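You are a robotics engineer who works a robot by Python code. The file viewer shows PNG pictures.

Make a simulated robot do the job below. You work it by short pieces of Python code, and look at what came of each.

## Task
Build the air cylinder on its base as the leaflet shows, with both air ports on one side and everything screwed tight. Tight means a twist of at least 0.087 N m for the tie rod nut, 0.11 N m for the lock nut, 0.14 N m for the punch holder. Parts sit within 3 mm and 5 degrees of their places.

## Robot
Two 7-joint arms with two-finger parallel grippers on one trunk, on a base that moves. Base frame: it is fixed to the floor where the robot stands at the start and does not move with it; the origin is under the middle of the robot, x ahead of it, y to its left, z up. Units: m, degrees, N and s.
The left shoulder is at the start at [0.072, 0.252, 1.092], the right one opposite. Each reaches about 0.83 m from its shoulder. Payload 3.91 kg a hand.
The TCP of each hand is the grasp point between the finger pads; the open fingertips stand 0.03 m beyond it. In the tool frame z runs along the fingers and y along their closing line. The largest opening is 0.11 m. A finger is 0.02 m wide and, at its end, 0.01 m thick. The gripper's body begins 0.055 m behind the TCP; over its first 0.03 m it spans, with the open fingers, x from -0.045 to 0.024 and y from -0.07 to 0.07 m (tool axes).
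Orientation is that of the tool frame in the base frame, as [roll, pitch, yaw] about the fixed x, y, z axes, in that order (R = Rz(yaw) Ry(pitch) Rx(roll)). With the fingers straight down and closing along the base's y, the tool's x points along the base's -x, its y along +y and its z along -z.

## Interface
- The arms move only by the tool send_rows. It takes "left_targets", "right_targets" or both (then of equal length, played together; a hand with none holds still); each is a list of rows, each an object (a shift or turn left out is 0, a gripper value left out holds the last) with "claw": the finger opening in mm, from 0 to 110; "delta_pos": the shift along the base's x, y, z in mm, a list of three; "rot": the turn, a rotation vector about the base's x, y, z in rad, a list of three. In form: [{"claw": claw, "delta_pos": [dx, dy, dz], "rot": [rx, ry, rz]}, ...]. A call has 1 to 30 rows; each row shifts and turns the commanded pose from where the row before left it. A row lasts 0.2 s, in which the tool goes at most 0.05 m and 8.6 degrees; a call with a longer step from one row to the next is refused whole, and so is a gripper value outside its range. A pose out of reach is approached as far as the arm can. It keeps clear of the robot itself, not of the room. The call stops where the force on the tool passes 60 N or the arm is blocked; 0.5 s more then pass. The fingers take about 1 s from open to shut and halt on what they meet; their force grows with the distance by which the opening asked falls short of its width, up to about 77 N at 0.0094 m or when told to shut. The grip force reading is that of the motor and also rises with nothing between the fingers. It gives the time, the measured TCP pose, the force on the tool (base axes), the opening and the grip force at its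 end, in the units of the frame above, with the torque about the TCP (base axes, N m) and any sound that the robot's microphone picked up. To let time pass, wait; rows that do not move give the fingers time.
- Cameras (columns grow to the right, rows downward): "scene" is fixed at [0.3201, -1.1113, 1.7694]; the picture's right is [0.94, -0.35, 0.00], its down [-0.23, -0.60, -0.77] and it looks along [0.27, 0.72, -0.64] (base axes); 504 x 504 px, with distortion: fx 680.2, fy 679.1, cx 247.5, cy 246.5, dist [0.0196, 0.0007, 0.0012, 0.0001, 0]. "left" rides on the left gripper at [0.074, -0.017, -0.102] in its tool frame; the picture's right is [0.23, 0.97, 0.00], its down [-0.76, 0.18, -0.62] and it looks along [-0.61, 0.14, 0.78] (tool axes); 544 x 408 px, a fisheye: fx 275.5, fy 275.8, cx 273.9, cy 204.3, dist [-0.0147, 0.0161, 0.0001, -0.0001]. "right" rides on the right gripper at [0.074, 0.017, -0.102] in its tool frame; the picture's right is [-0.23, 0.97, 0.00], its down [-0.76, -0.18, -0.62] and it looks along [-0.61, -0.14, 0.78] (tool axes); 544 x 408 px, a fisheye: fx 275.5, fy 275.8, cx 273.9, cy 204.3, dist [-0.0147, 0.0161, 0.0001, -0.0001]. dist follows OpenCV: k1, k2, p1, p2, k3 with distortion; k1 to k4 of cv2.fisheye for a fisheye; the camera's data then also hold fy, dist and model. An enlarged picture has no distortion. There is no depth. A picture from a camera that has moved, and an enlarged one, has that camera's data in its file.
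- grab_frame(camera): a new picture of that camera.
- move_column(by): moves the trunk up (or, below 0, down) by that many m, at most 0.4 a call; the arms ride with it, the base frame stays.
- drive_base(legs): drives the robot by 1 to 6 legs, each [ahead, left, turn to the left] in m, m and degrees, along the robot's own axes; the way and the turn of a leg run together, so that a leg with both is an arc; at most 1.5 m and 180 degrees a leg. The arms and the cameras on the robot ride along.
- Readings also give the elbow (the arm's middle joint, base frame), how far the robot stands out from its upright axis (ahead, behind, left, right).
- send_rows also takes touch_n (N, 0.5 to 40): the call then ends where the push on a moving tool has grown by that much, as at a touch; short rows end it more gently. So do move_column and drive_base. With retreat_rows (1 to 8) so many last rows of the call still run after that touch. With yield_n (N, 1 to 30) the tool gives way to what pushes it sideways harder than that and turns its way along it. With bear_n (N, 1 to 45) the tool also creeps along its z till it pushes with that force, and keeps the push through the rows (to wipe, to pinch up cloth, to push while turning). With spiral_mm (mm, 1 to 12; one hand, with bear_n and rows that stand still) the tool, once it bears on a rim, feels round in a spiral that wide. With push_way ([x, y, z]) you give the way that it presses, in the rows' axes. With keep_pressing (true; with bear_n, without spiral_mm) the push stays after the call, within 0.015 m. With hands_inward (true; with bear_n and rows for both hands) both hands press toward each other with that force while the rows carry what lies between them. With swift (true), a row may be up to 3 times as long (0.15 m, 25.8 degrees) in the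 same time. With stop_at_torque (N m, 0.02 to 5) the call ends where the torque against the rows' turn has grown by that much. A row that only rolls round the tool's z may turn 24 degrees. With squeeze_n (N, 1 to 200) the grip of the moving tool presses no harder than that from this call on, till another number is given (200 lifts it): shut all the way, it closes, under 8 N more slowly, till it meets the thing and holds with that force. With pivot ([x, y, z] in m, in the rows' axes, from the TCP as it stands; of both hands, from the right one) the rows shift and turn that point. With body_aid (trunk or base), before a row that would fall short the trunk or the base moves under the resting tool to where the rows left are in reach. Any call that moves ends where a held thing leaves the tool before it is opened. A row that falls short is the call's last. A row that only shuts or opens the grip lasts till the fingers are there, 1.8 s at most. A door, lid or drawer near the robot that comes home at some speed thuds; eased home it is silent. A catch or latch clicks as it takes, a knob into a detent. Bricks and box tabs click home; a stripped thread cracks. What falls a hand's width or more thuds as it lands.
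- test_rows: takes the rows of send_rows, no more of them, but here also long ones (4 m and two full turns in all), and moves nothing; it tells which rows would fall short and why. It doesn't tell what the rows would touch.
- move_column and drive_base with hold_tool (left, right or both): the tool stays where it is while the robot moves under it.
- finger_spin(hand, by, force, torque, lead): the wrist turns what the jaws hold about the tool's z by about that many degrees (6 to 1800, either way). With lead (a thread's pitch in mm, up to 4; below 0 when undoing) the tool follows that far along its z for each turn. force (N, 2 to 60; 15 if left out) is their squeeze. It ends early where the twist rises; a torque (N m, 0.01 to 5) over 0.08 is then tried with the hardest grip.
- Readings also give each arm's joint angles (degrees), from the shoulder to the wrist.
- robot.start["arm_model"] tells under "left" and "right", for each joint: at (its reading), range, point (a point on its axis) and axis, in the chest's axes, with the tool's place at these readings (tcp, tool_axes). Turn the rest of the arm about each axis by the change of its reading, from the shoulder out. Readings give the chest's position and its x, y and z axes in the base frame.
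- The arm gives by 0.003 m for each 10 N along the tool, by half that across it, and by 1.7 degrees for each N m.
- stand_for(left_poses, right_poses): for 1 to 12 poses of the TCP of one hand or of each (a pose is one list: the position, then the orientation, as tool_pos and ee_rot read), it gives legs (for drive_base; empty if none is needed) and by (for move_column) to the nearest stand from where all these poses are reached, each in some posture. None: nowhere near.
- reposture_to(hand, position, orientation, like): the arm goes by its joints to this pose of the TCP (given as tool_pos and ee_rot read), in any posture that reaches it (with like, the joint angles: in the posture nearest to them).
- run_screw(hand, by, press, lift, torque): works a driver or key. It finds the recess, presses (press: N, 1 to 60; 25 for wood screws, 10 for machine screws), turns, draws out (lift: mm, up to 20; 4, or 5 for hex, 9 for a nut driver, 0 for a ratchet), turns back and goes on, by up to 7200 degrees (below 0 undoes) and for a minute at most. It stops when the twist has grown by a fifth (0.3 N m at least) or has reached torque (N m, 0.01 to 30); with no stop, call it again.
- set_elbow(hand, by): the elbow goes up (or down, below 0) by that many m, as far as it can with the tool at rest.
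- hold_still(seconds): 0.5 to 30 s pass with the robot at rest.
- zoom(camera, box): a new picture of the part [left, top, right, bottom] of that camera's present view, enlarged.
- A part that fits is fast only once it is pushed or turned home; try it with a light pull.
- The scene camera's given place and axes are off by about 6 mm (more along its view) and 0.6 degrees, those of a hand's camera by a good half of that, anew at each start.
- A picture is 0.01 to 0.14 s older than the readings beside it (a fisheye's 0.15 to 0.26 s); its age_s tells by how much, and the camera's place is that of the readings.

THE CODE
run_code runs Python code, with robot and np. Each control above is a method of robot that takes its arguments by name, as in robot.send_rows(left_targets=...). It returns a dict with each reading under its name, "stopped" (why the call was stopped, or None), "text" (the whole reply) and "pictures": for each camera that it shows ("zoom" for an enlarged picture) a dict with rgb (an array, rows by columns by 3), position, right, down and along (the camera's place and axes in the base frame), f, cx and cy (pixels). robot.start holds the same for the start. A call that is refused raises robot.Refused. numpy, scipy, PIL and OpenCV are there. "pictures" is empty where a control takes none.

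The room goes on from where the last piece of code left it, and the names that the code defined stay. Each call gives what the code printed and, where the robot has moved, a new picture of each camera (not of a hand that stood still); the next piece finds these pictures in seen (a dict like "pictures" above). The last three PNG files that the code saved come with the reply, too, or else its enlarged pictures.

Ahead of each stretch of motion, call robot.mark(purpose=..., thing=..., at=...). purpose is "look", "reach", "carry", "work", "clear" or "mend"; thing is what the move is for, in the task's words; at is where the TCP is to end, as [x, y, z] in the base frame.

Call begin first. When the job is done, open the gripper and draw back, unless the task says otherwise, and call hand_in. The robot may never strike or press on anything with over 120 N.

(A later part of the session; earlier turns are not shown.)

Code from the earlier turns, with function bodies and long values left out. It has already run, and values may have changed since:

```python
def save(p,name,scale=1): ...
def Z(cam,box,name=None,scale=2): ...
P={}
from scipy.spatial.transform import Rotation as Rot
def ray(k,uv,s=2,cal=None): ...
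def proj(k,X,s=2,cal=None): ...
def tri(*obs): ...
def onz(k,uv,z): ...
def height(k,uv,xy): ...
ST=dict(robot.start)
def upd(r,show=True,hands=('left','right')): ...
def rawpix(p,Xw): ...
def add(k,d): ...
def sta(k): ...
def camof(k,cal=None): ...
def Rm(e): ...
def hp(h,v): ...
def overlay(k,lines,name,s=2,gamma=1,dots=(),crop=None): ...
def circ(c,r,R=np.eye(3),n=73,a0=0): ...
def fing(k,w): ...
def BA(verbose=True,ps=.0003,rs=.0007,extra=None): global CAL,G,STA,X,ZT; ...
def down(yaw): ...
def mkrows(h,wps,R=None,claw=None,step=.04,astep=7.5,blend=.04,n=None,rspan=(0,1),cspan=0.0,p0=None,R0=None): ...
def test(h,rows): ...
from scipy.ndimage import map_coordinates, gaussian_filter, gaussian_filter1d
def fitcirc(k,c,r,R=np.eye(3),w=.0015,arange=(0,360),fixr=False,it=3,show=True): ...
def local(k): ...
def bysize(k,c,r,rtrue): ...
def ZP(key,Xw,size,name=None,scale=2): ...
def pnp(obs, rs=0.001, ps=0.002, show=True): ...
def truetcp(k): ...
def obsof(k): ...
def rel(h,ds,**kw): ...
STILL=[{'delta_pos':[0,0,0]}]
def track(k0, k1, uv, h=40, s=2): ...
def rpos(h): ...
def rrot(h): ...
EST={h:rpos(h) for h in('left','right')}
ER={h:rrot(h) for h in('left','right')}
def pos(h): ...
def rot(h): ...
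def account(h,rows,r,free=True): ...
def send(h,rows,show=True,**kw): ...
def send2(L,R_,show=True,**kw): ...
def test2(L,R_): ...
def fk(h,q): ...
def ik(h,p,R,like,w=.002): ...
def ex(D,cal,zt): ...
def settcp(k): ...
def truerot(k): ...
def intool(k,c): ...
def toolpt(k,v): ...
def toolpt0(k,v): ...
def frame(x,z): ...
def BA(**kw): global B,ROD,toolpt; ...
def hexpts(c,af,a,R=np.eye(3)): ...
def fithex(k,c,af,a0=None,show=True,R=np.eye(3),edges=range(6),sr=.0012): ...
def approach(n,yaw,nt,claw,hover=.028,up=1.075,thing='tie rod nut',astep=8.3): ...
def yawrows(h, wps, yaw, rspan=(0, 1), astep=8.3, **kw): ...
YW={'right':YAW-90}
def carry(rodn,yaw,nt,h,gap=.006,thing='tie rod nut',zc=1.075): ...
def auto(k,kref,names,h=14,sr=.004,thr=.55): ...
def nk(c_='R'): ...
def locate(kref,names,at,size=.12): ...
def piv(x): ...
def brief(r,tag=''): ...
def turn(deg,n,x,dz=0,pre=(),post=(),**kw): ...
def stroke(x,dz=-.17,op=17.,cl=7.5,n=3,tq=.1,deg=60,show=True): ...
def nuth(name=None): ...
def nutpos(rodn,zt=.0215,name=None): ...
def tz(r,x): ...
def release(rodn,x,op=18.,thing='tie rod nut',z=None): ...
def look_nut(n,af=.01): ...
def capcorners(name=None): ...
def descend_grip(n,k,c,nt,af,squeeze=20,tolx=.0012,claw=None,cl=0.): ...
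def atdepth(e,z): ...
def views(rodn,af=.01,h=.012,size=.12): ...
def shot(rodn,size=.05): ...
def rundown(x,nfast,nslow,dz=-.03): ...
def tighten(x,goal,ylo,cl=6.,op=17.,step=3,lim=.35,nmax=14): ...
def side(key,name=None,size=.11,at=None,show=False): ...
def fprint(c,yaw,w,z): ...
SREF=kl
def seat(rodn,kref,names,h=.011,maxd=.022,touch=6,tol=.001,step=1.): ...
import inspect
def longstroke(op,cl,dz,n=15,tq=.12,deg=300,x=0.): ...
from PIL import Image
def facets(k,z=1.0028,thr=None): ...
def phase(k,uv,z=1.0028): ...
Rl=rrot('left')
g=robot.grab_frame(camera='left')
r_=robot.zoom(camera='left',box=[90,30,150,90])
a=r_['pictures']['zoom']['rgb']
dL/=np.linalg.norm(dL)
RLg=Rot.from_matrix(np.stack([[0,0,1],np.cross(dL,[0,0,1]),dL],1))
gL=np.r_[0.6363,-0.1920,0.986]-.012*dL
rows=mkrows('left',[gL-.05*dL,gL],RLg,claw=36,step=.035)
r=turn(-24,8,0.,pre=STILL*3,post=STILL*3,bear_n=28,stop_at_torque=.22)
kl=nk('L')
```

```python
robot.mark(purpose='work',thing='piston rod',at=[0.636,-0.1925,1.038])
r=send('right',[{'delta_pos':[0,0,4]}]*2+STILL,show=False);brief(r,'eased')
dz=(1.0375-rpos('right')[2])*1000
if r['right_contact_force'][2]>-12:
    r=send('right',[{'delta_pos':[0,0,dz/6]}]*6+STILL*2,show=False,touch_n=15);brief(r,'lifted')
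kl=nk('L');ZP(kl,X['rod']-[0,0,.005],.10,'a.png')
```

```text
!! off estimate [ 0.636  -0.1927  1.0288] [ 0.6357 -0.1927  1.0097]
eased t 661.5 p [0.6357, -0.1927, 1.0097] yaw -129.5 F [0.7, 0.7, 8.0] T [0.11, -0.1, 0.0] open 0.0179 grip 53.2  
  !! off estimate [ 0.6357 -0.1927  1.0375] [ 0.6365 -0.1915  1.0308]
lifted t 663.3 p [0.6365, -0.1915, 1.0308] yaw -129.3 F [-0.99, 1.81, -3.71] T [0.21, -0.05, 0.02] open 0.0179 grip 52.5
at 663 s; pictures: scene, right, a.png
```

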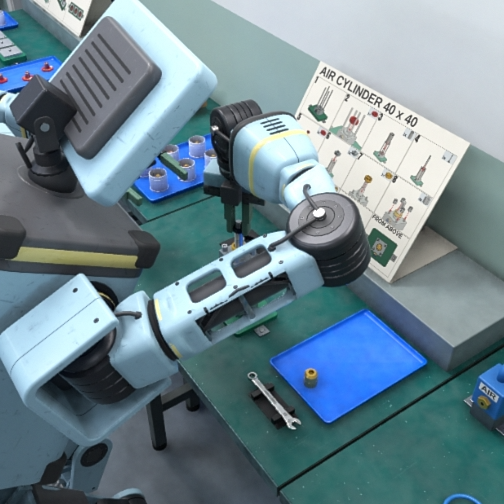

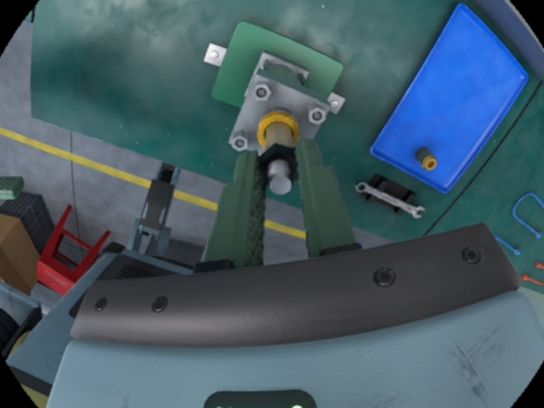

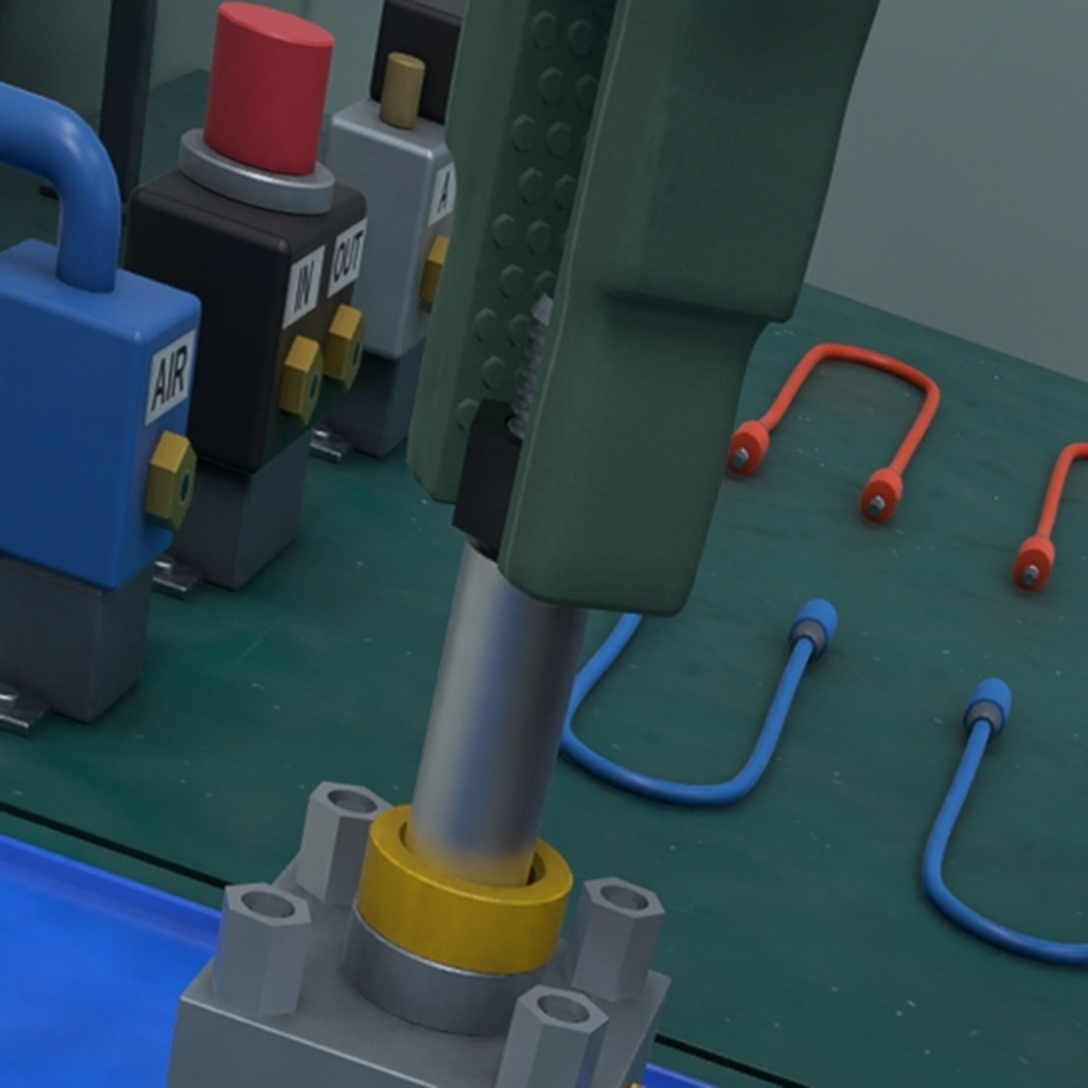

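```python
T=pnp({kl:{'hFL':(260,905),'hFR':(352,801),'hNR':(625,899),'hNL':(566,1006),'kFL':(179,992),'kNR':(672,980)}});print(T,rpos('left'))
EST['left']=(T+rpos('left'))/2;ER['left']=rrot('left')
AX=np.array([0.6363,-0.1915]);gL=np.r_[AX,0.9835]-.012*dL
rows=mkrows('left',[gL-.09*dL,gL-.045*dL],RLg,claw=36,step=.03,rspan=(0,.85))+STILL*2
if 'every row' in test('left',rows):
    robot.mark(purpose='reach',thing='piston rod',at=gL.tolist())
    r=send('left',rows);brief(r)
kl=nk('L');ZP(kl,np.r_[AX,.975]-.012*dL,.11,'a.png')
```

```text
pnp [ 1.1924  0.3873 -0.591  -0.2306 -1.2706  0.9868] res [ 6.8 -0.4 -0.1 -0.2 -0.3 -1.9 -2.8  2.9 -0.2  5.8  0.4 -3.3]
[0.5328 0.0187 0.9982] [0.5332 0.0215 0.9993]
test: every row is in reach
t 665.8 stopped: None
  left [0.6113, -0.1388, 0.9836] [-165.5, -89.8, -78.7] F [0.6, 0.0, -0.5] T [-0.02, -0.02, 0.02] open 0.05 grip 0.3 q [93.7, 52.7, -82.1, 129.7, -19.0, 2.3, -91.8]
  extra {'left_mean force': [-0.07, -0.27, -0.21], 'right_mean force': [-2.03, 1.57, -2.95], "left joints allow a turn about the tool's z of": [140.0, -360.0]}
 t 665.8 p [0.6365, -0.1916, 1.0309] yaw -129.4 F [-2.03, 1.57, -2.95] T [0.19, 0.03, 0.03] open 0.0179 grip 53.4
at 666 s; pictures: scene, left, a.png
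```

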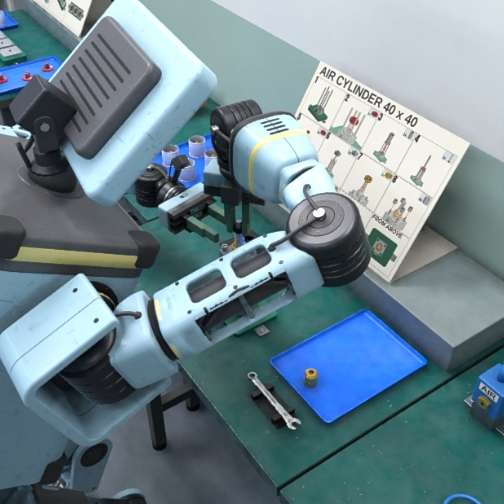

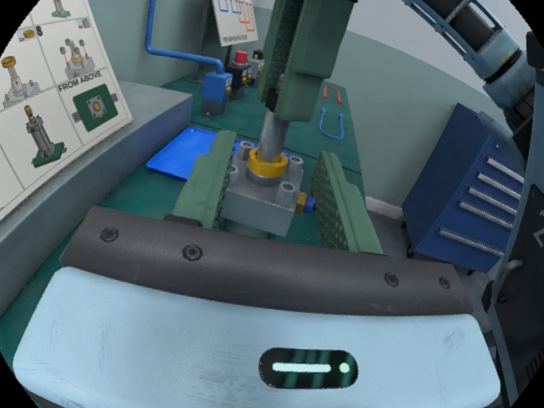

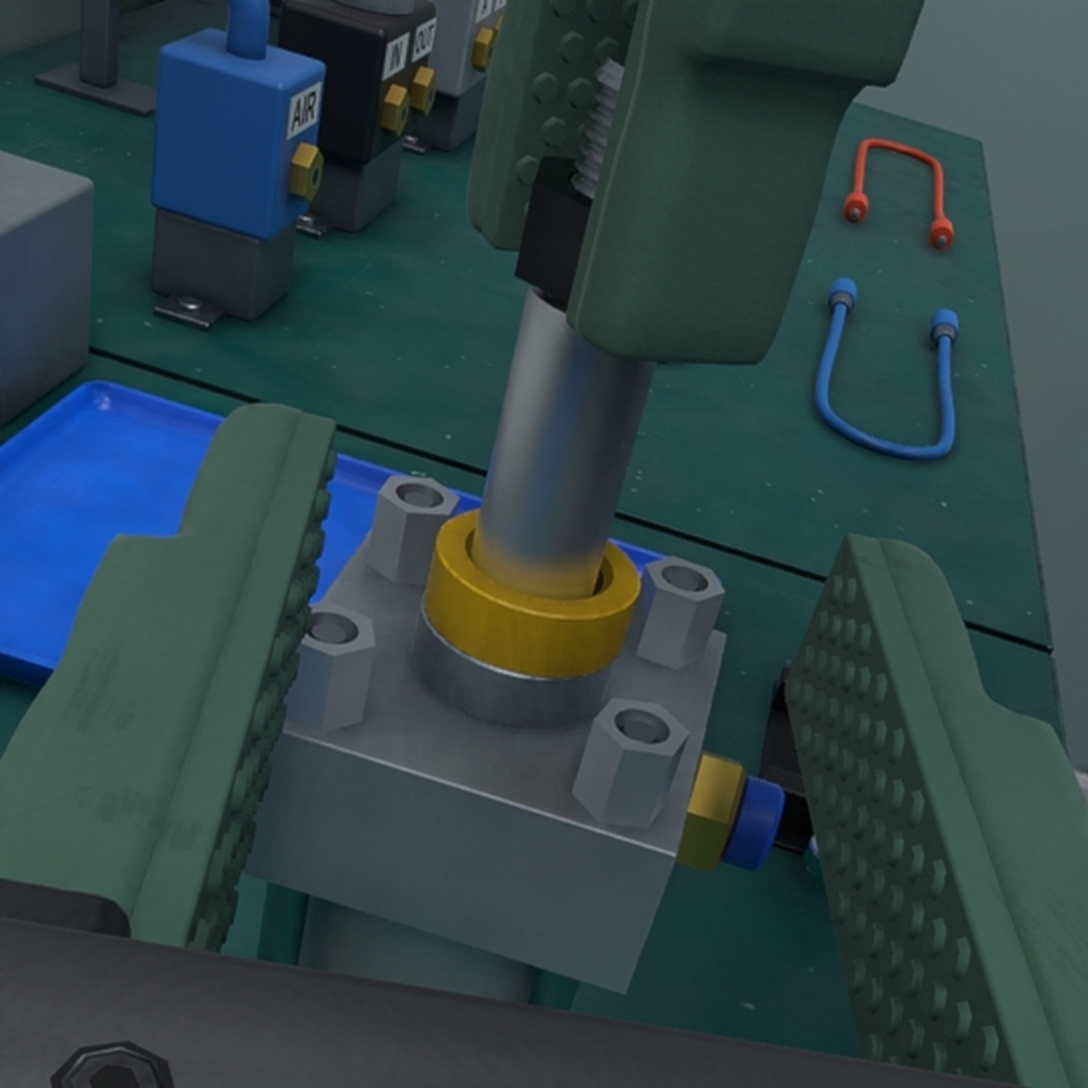

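```python
T=pnp({kl:{'hFL':(330,629),'hFR':(420,495),'hNR':(684,578),'hNL':(642,726),'kNL':(675,854),'kNR':(725,633)}});print(T,rpos('left'))
print('rod in tool',intool(kl,np.r_[AX,.9835]))
def ontz(k,uv,z):
    o,d=ray(k,uv);a=intool(k,o);b=intool(k,o+d*.1);return a+(b-a)*(z-a[2])/(b[2]-a[2])
for uv in [(334,420),(850,535),(785,690)]: print(ontz(kl,uv,.029))
for uv in [(503,390),(633,440)]: print('rod edge',ontz(kl,uv,intool(kl,np.r_[AX,.9835])[2]))
overlay(kl,[circ(np.r_[AX,.9675],.0125),circ(np.r_[AX,.9735],.008),circ(np.r_[AX,.9935],.008),circ(np.r_[AX,1.0],.008)],'a.png')
```

```text
pnp [-0.1039  0.183  -0.0059 -0.0061 -1.2928 -0.8028] res [-0.2 -0.6 -0.3  0.6  0.2  0.5 -0.9  0.3  0.5 -0.4  0.8 -0.3]
[ 0.6102 -0.1409  0.9832] [ 0.6113 -0.1388  0.9836]
rod in tool [ 0.0004 -0.0016  0.0569]
[ 0.0102 -0.0263  0.029 ]
[0.01   0.0263 0.029 ]
[-0.0094  0.0259  0.029 ]
rod edge [ 0.0054 -0.0096  0.0569]
rod edge [0.0029 0.0065 0.0569]
at 666 s; pictures: a.png
```

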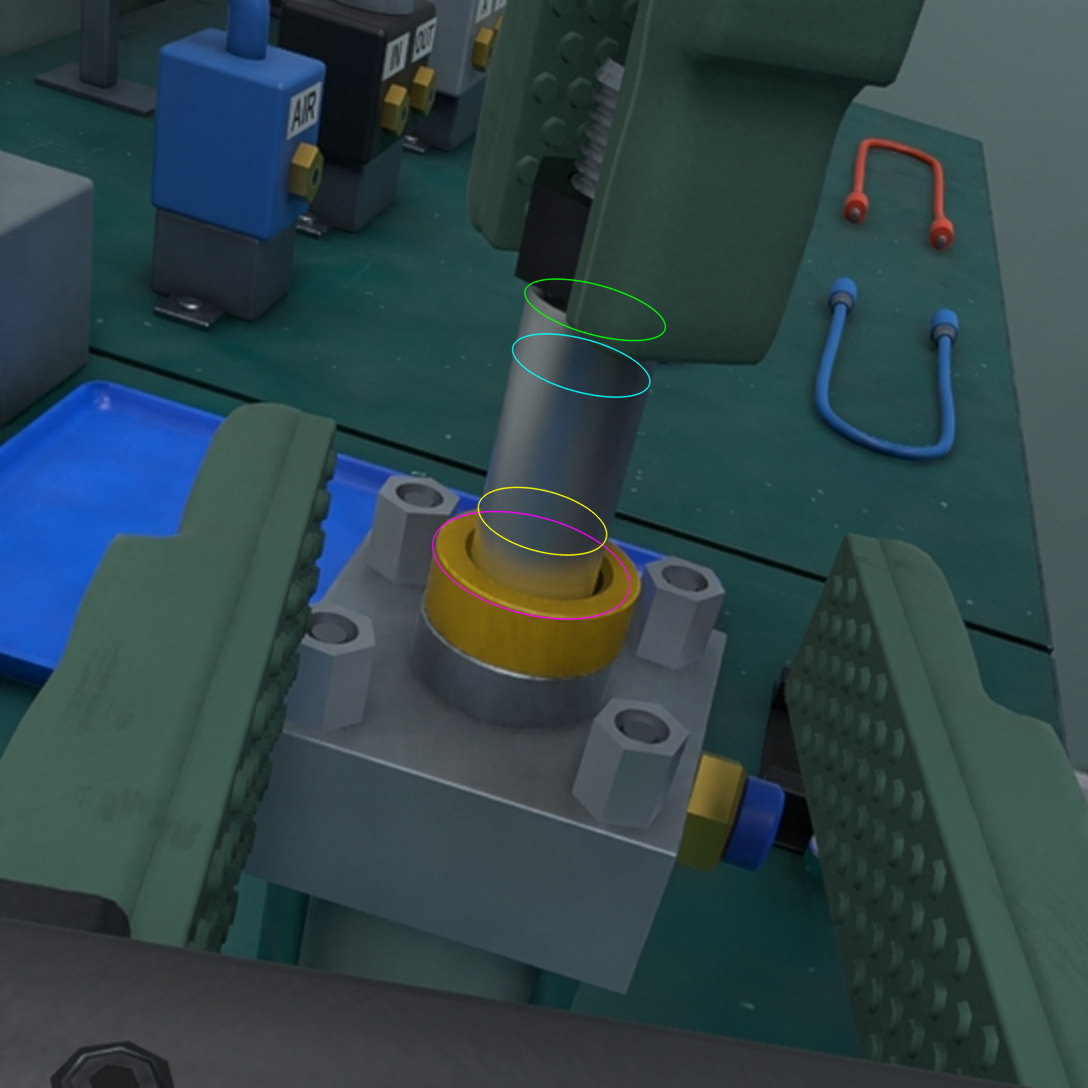

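```python
EST['left']=T.copy()
rows=mkrows('left',[gL],None,claw=30,step=.015)+STILL*2
r=send('left',rows)
kl=nk('L');ZP(kl,np.r_[AX,.985]-.005*dL,.09,'a.png')
```

```text
t 667.8 stopped: None
  left [0.6329, -0.1798, 0.9837] [-167.5, -90.0, -76.8] F [-0.2, 0.1, 0.3] T [0.01, 0.02, -0.01] open 0.0309 grip 0.1 q [97.7, 44.3, -85.8, 125.8, -19.1, -2.7, -90.9]
  extra {'left_mean force': [0.0, -0.13, -0.07], 'right_mean force': [-2.13, 2.26, -2.64], "left joints allow a turn about the tool's z of": [150.0, -360.0]}
at 668 s; pictures: scene, left, a.png
```

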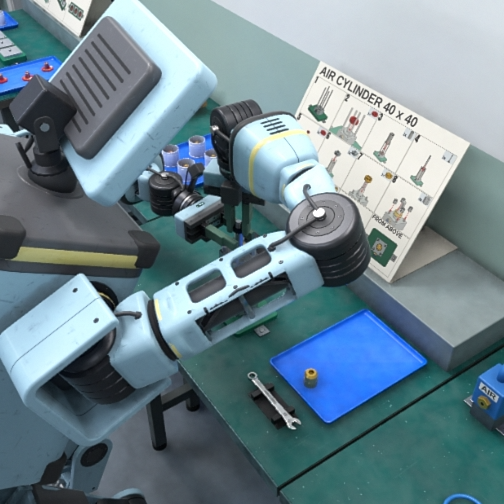

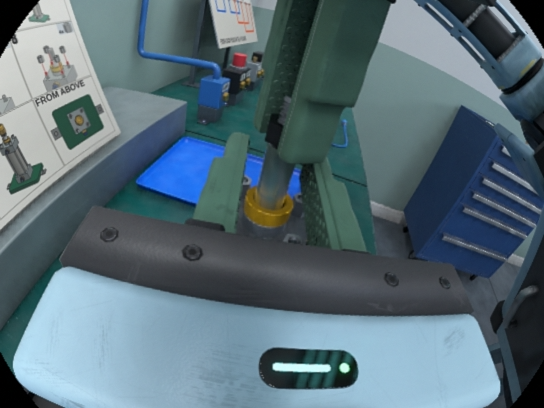

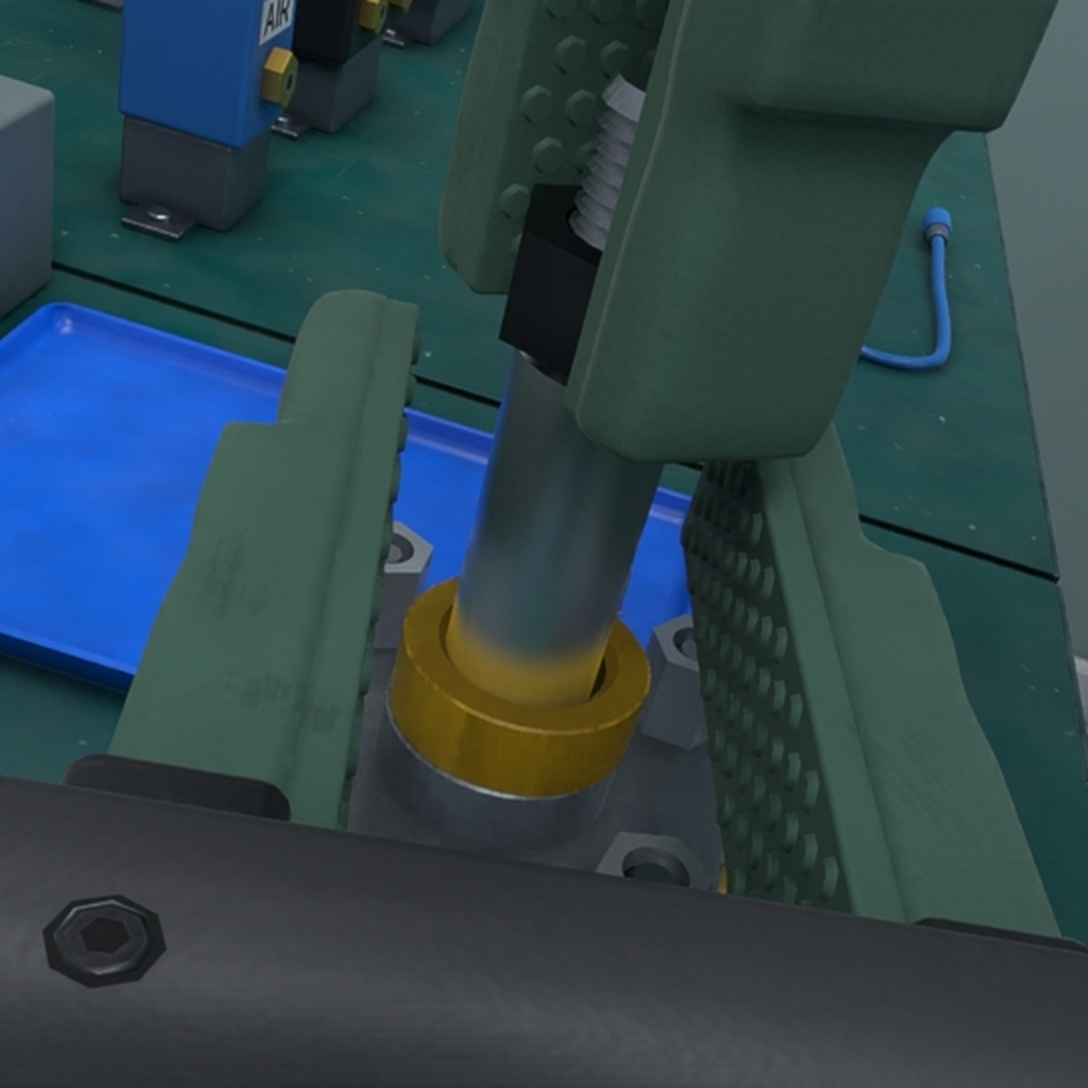

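```python
e=[ontz(kl,uv,.012) for uv in [(481,490),(641,535)]];print(e);ey=(e[0][1]+e[1][1])/2;print('off',ey)
if abs(ey)<.0015:
    robot.mark(purpose='work',thing='piston rod',at=gL.tolist())
    r=send('left',[{'claw':6.}]+STILL,squeeze_n=50);brief(r)
    if np.linalg.norm(r['left_contact_force'])<15:
        robot.mark(purpose='work',thing='lock nut',at=rpos('right').tolist())
        good=0
        for i in range(12):
            r=turn(-3,1,0.,post=STILL,stop_at_torque=.35);t=tz(r,0.)
            tl=r['left_ft_torque'][2]-np.cross(.012*dL,r['left_contact_force'])[2]
            brief(r,'step %.3f left %.3f'%(t,tl))
            good=good+1 if t>.14 else 0
            if r['stopped'] or r.get('heard') or t>.24 or (t>.175 and good>=2): break
print(YW)
kl=nk('L');ZP(kl,np.r_[AX,.995]-.005*dL,.09,'a.png')
```

```text
[array([ 0.0013, -0.0079,  0.012 ]), array([-0.0001,  0.0082,  0.012 ])]
off 0.000170564536574532
t 669.0 stopped: None
  left [0.6326, -0.1802, 0.9834] [134.9, -90.0, -19.4] F [-2.6, -1.2, -0.8] T [-0.03, 0.03, 0.03] open 0.0152 grip 49.7 q [97.5, 44.3, -85.7, 125.7, -19.1, -2.3, -90.8]
  extra {'left_mean force': [-0.95, -1.05, 0.25], 'right_mean force': [-1.7, 1.68, -2.73], "left joints allow a turn about the tool's z of": [150.0, -360.0]}
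 t 669.0 p [0.6366, -0.1915, 1.0309] yaw -129.5 F [-1.7, 1.68, -2.73] T [0.16, 0.03, -0.05] open 0.0179 grip 53.3  
step 0.160 left -0.138 t 669.6 p [0.6378, -0.1923, 1.0308] yaw -132.0 F [0.8, 3.6, -5.0] T [0.14, -0.04, 0.16] open 0.0179 grip 53.3  
step 0.120 left -0.088 t 670.1 p [0.6373, -0.1919, 1.0317] yaw -134.9 F [0.7, 2.4, -3.2] T [0.11, -0.03, 0.12] open 0.0179 grip 54.4  
step 0.070 left -0.058 t 670.8 p [0.6373, -0.1918, 1.0317] yaw -138.3 F [1.6, 2.9, -3.7] T [0.18, -0.06, 0.07] open 0.0179 grip 53.1  
step 0.110 left -0.126 t 671.3 p [0.6367, -0.1927, 1.0314] yaw -141.0 F [1.7, 3.3, -2.5] T [0.11, -0.06, 0.11] open 0.0179 grip 53.3  
step 0.190 left -0.156 t 671.8 p [0.6387, -0.1925, 1.032] yaw -144.0 F [1.5, 0.7, -3.2] T [0.03, -0.04, 0.19] open 0.0179 grip 53.3  
step 0.230 left -0.215 t 672.3 p [0.6386, -0.1925, 1.032] yaw -147.0 F [1.2, 1.3, -2.5] T [0.04, -0.04, 0.23] open 0.0179 grip 53.0  
{'right': -148}
at 672 s; pictures: scene, right, left, a.png
```

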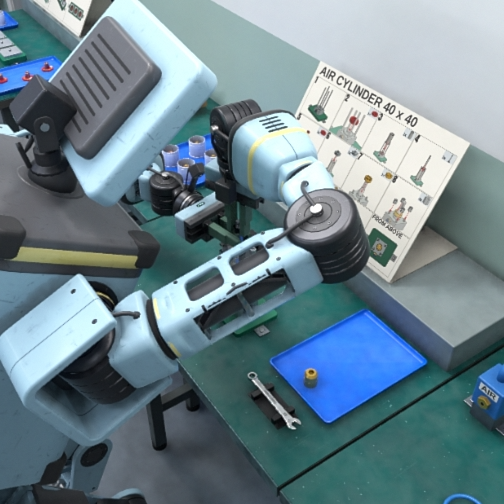

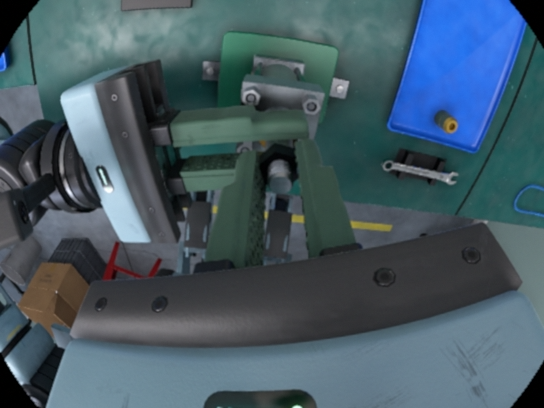

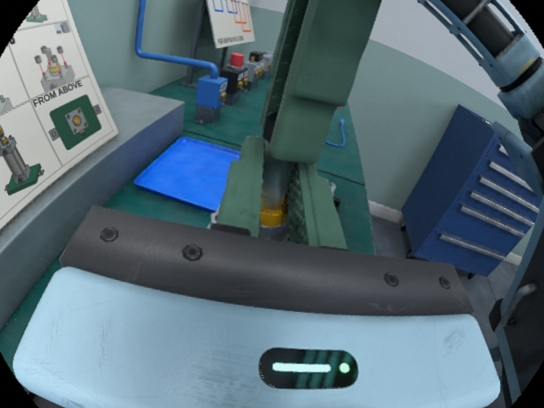

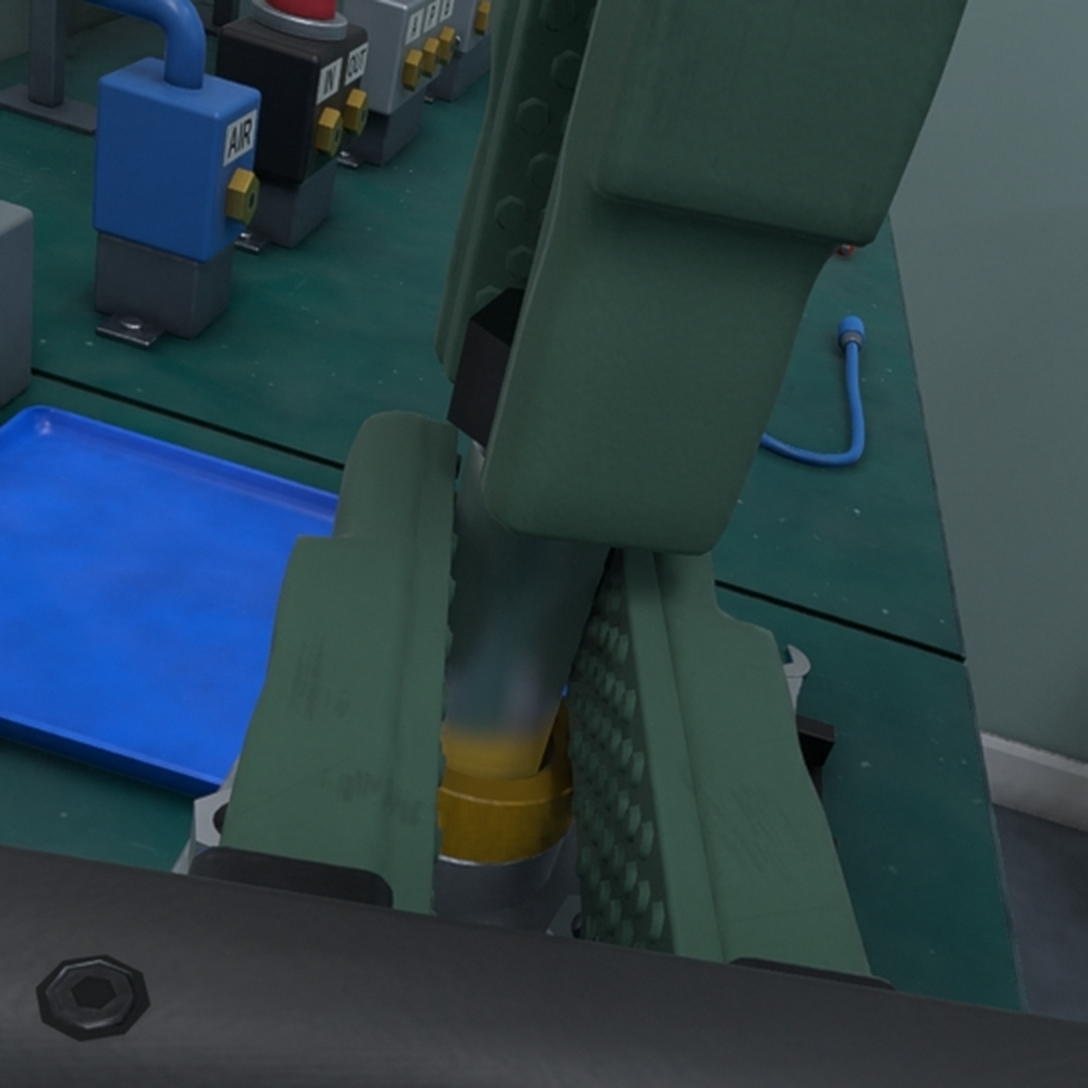

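```python
robot.mark(purpose='clear',thing='lock nut',at=[0.637,-0.192,1.08])
r=upd(robot.send_rows(right_targets=[{'claw':44.}]),False);brief(r,'released');print(r['left_contact_force'],r['left_ft_torque'],r['left_tool_pos'])
EST['right']=rpos('right');ER['right']=down(YW['right'])
ntp=np.array([0,0,.005]);yaw=-30
g=X['punch']-down(yaw).apply(ntp);p=pos('right')
wps=[np.r_[p[:2],1.11],np.r_[g[:2],1.02],g+[0,0,.042]]
rows=yawrows('right',wps,yaw,blend=.04,step=.04,rspan=(.06,.97))+STILL*2
print(len(rows));print(np.round(p+np.cumsum([x.get('delta_pos',[0,0,0]) for x in rows],0)/1000,3)[:7])
if 'every row' in test('right',rows):
    robot.mark(purpose='reach',thing='punch holder',at=g.tolist())
    r=send('right',rows);YW['right']=yaw;print(r['left_contact_force'],r['left_ft_torque'],r['left_tool_pos'],r['left_opening'])
kl=nk('L');ZP(kl,np.r_[AX,1.005],.08,'a.png')
kp=nk('R');ZP(kp,X['punch']-[0,0,.008],.09,'b.png')
```

```text
released t 672.9 p [0.6383, -0.1925, 1.0323] yaw -147.0 F [0.11, 0.22, -1.2] T [-0.05, 0.01, -0.02] open 0.0439 grip 0.0  
[-3.6, -1.6, -0.1] [0.03, 0.05, -0.09] [0.6323, -0.1797, 0.984]
20
[[ 0.638 -0.192  1.045]
 [ 0.638 -0.192  1.068]
 [ 0.64  -0.198  1.093]
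 [ 0.645 -0.221  1.098]
 [ 0.65  -0.245  1.089]
 [ 0.656 -0.269  1.079]
 [ 0.661 -0.293  1.07 ]]
test: every row is in reach
t 677.0 stopped: None
  right [0.688, -0.4158, 0.883] [-179.8, 0.0, 150.4] F [0.1, 0.4, -0.4] T [-0.01, -0.01, 0.01] open 0.0439 grip 0.1 q [117.6, 60.2, -91.3, 123.8, -92.9, 88.0, -73.0]
  extra {'left_mean force': [-2.78, -0.94, 0.29], 'right_mean force': [0.65, -0.01, -0.07], "right joints allow a turn about the tool's z of": [240.0, -100.0]}
[-3.2, -1.0, -0.8] [-0.01, 0.09, -0.05] [0.6323, -0.1797, 0.9837] 0.0152
at 677 s; pictures: scene, right, left, a.png, b.png
```

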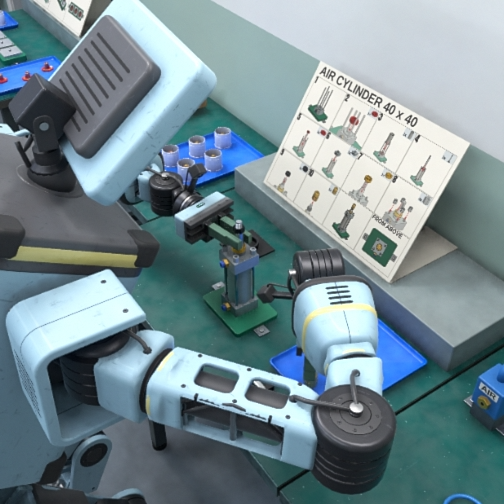

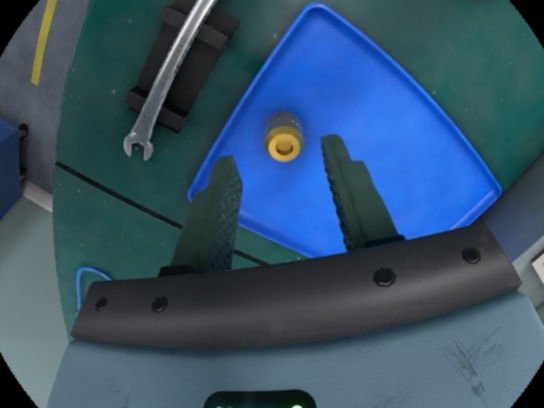

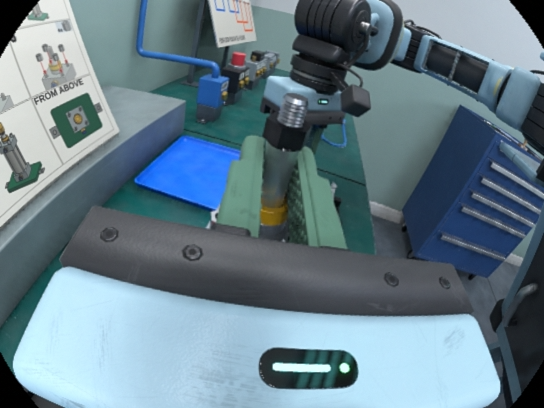

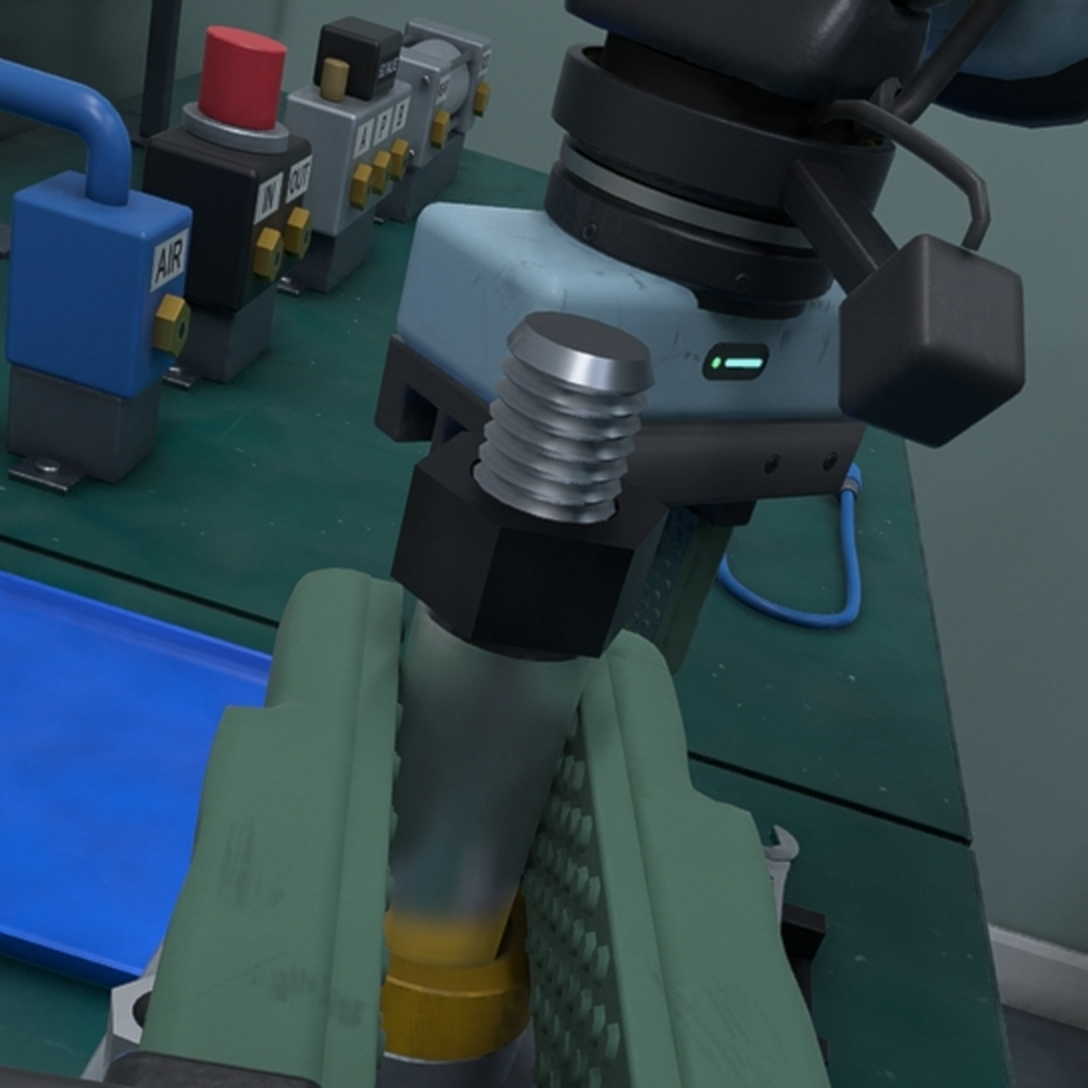

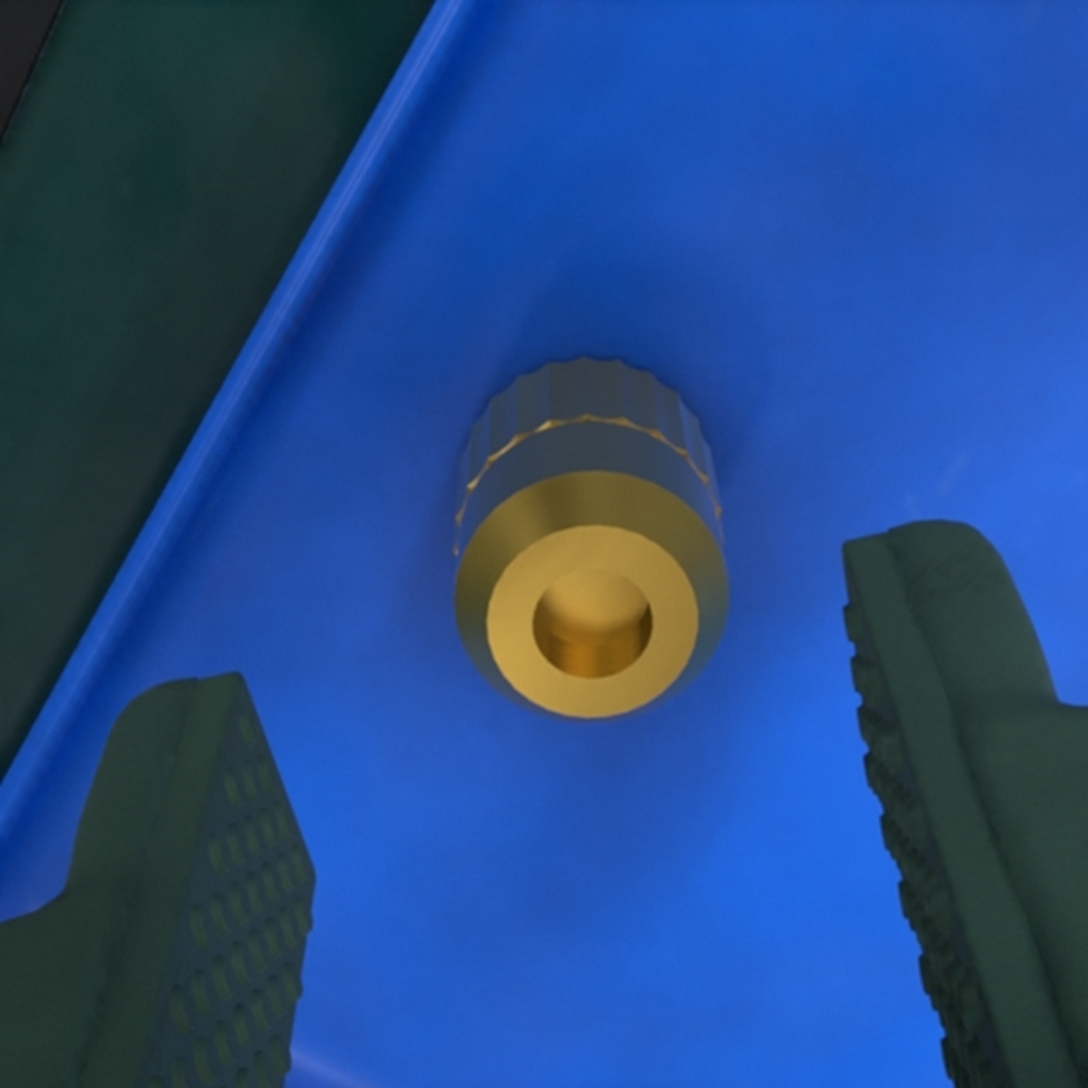

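```python
klrod=kl
z=.8357
c1,r1=fitcirc(kp,onz(kp,(592,621),z),.0085,w=.001)
c2,r2=fitcirc(kp,c1,.0048,w=.0006,arange=(0,360))
cam=camof(kp)[0];a0=np.degrees(np.arctan2(*(cam-c1)[[1,0]]))
c3,r3=fitcirc(kp,c1-[0,0,.006],.0114,w=.001,arange=(a0-100,a0+100))
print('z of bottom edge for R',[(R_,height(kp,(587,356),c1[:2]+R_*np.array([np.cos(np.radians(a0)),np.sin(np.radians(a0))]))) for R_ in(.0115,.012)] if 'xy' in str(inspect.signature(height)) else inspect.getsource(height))
print(intool(kp,c1),truetcp(kp),rpos('right'),EST['right'])
overlay(kp,[circ(c1,r1),circ(c1-[0,0,.006],r3),circ(np.r_[c1[:2],.8055],.012),circ(np.r_[c1[:2],.819],.012)],'a.png',crop=(380,300,800,760))
```

```text
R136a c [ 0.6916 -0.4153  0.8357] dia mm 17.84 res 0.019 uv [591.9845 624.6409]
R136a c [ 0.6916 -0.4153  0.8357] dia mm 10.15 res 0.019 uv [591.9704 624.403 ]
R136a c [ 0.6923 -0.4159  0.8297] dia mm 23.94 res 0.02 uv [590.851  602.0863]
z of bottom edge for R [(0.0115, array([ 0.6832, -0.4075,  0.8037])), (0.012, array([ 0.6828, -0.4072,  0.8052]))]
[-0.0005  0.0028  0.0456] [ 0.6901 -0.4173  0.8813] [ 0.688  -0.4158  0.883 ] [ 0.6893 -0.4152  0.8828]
at 677 s; pictures: a.png
```

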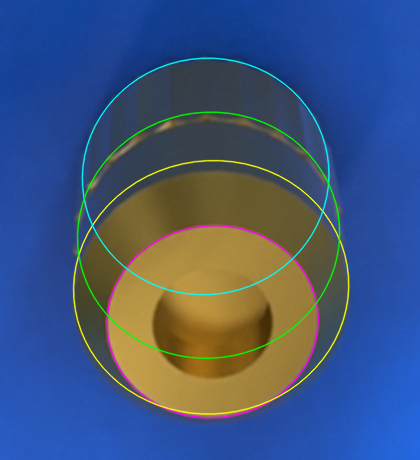

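```python
cc=cam+(c1-cam)*(10.05/10.15);print(cc)
EST['right']=(truetcp(kp)).copy();g=np.r_[cc[:2],.8415]
r=send('right',mkrows('right',[g+[0,0,.022],g],step=.011,claw=38)+STILL*2)
kp2=nk('R');ZP(kp2,cc-[0,0,.006],.07,'b.png')
from scipy.optimize import least_squares
def bestcirc(k,c,r,sr=.003):
    img=gaussian_filter(P[k]['rgb'].astype(float),(.8,.8,0));a=np.radians(np.arange(0,360,6));D=np.stack([np.cos(a),np.sin(a),0*a],1);best=(-1,None)
    def s(Q):
        uv=proj(k,Q,s=1);return np.stack([map_coordinates(img[...,j],[uv[...,1],uv[...,0]],order=1,mode='nearest') for j in range(3)],-1)
    for dx in np.arange(-sr,sr+1e-9,.00025):
        for dy in np.arange(-sr,sr+1e-9,.00025):
            c_=c+[dx,dy,0];v=sum(np.sqrt(np.linalg.norm(s(c_+(q+.0003)*D)-s(c_+(q-.0003)*D),axis=1)).mean() for q in r)
            if v>best[0]: best=(v,c_)
    return best[1]
c=bestcirc(kp2,cc,[.00883,.005]);c4,r4=fitcirc(kp2,c,.00883,w=.0005);print(intool(kp2,c4),truetcp(kp2))
```

```text
[ 0.6911 -0.4149  0.8371]
t 678.5 stopped: None
  right [0.6892, -0.4132, 0.841] [-179.8, 0.1, 150.9] F [-0.5, -0.5, -0.3] T [0.03, 0.02, 0.01] open 0.038 grip 0.0 q [113.0, 59.2, -93.2, 122.3, -98.1, 84.2, -73.5]
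  extra {'left_mean force': [-2.86, -1.04, 0.36], 'right_mean force': [0.29, -0.1, 0.01], "right joints allow a turn about the tool's z of": [240.0, -100.0]}
R137a c [ 0.6895 -0.4141  0.8371] dia mm 17.58 res 0.016 uv [581.7729 568.6903]
[ 0.0008 -0.      0.0044] [ 0.6902 -0.4144  0.8415]
at 679 s; pictures: scene, right, b.png
```

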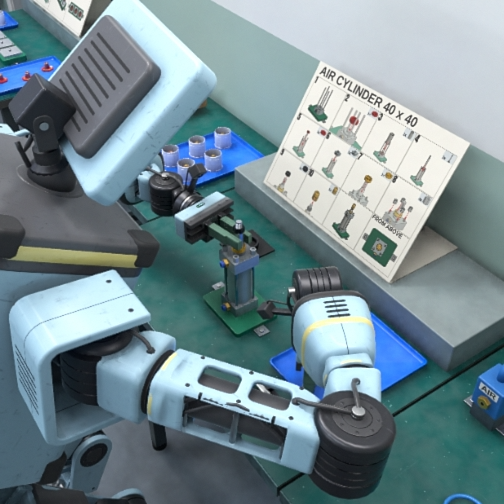

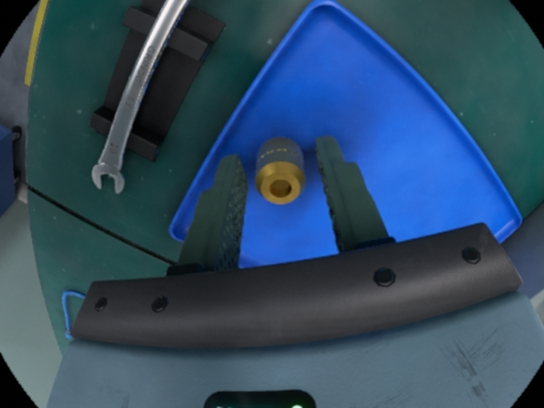

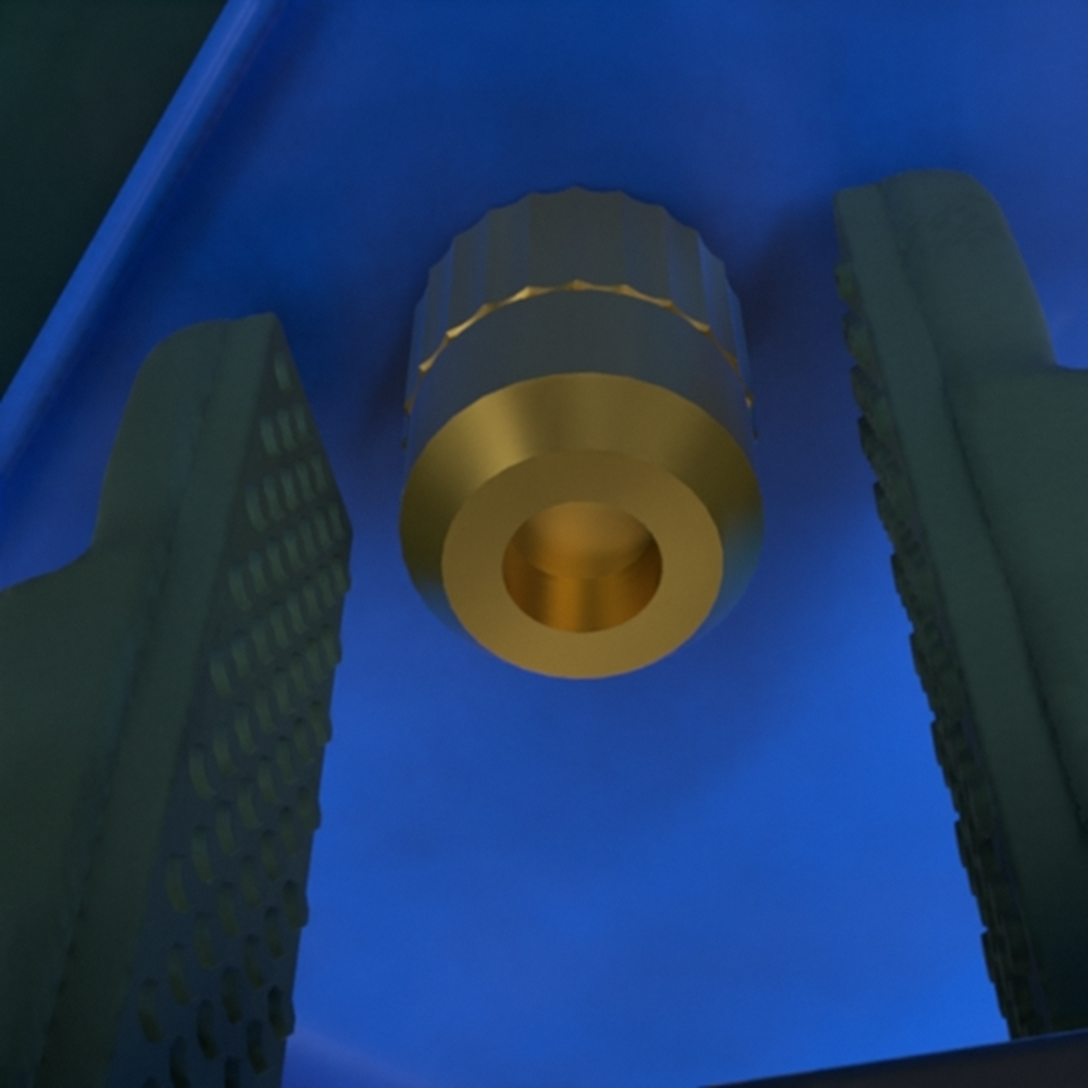

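```python
d=down(YW['right']).apply([.5,0,0])
r=send('right',[{'delta_pos':d.tolist()},{'claw':17.}]+STILL,squeeze_n=30)
kp3=nk('R');ZP(kp3,cc-[0,0,.006],.07)
c=bestcirc(kp3,toolpt(kp3,[0,0,.0045]),[.0088,.005]);c5,r5=fitcirc(kp3,c,.0088,w=.0005)
o=camof(kp3)[0];c5=o+(c5-o)*.0088/r5;nt=intool(kp3,c5);print('held',nt)
overlay(kp3,[circ(c5,.0088),circ(c5-[0,0,.032],.012),circ(c5-[0,0,.018],.012),circ(c5-[0,0,.005],.0116)],'a.png')
c0=height(klrod,(587,337),AX);print(c0)
cr,rr=fitcirc(klrod,c0,.005,w=.0006)
overlay(klrod,[circ(cr,rr),circ(np.r_[cr[:2],.9835],.008),circ(cr-[0,0,.014],.006)],'b.png')
```

```text
t 679.8 stopped: None
  right [0.6892, -0.4126, 0.8423] [-179.8, 0.1, 150.9] F [-0.2, 0.8, 0.5] T [-0.03, 0.04, -0.02] open 0.024 grip 28.6 q [112.9, 59.3, -93.2, 122.7, -98.2, 84.3, -73.2]
  extra {'left_mean force': [-3.05, -1.13, 0.4], 'right_mean force': [0.09, 0.06, -0.03], "right joints allow a turn about the tool's z of": [240.0, -100.0]}
R138a c [ 0.6905 -0.4136  0.8381] dia mm 17.6 res 0.016 uv [598.3357 582.5437]
held [-0.0006  0.0004  0.0045]
[ 0.6362 -0.1915  1.0231]
L135a c [ 0.6363 -0.1921  1.0231] dia mm 9.88 res 0.076 uv [587.8449 335.1681]
at 680 s; pictures: scene, right, a.png, b.png
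```

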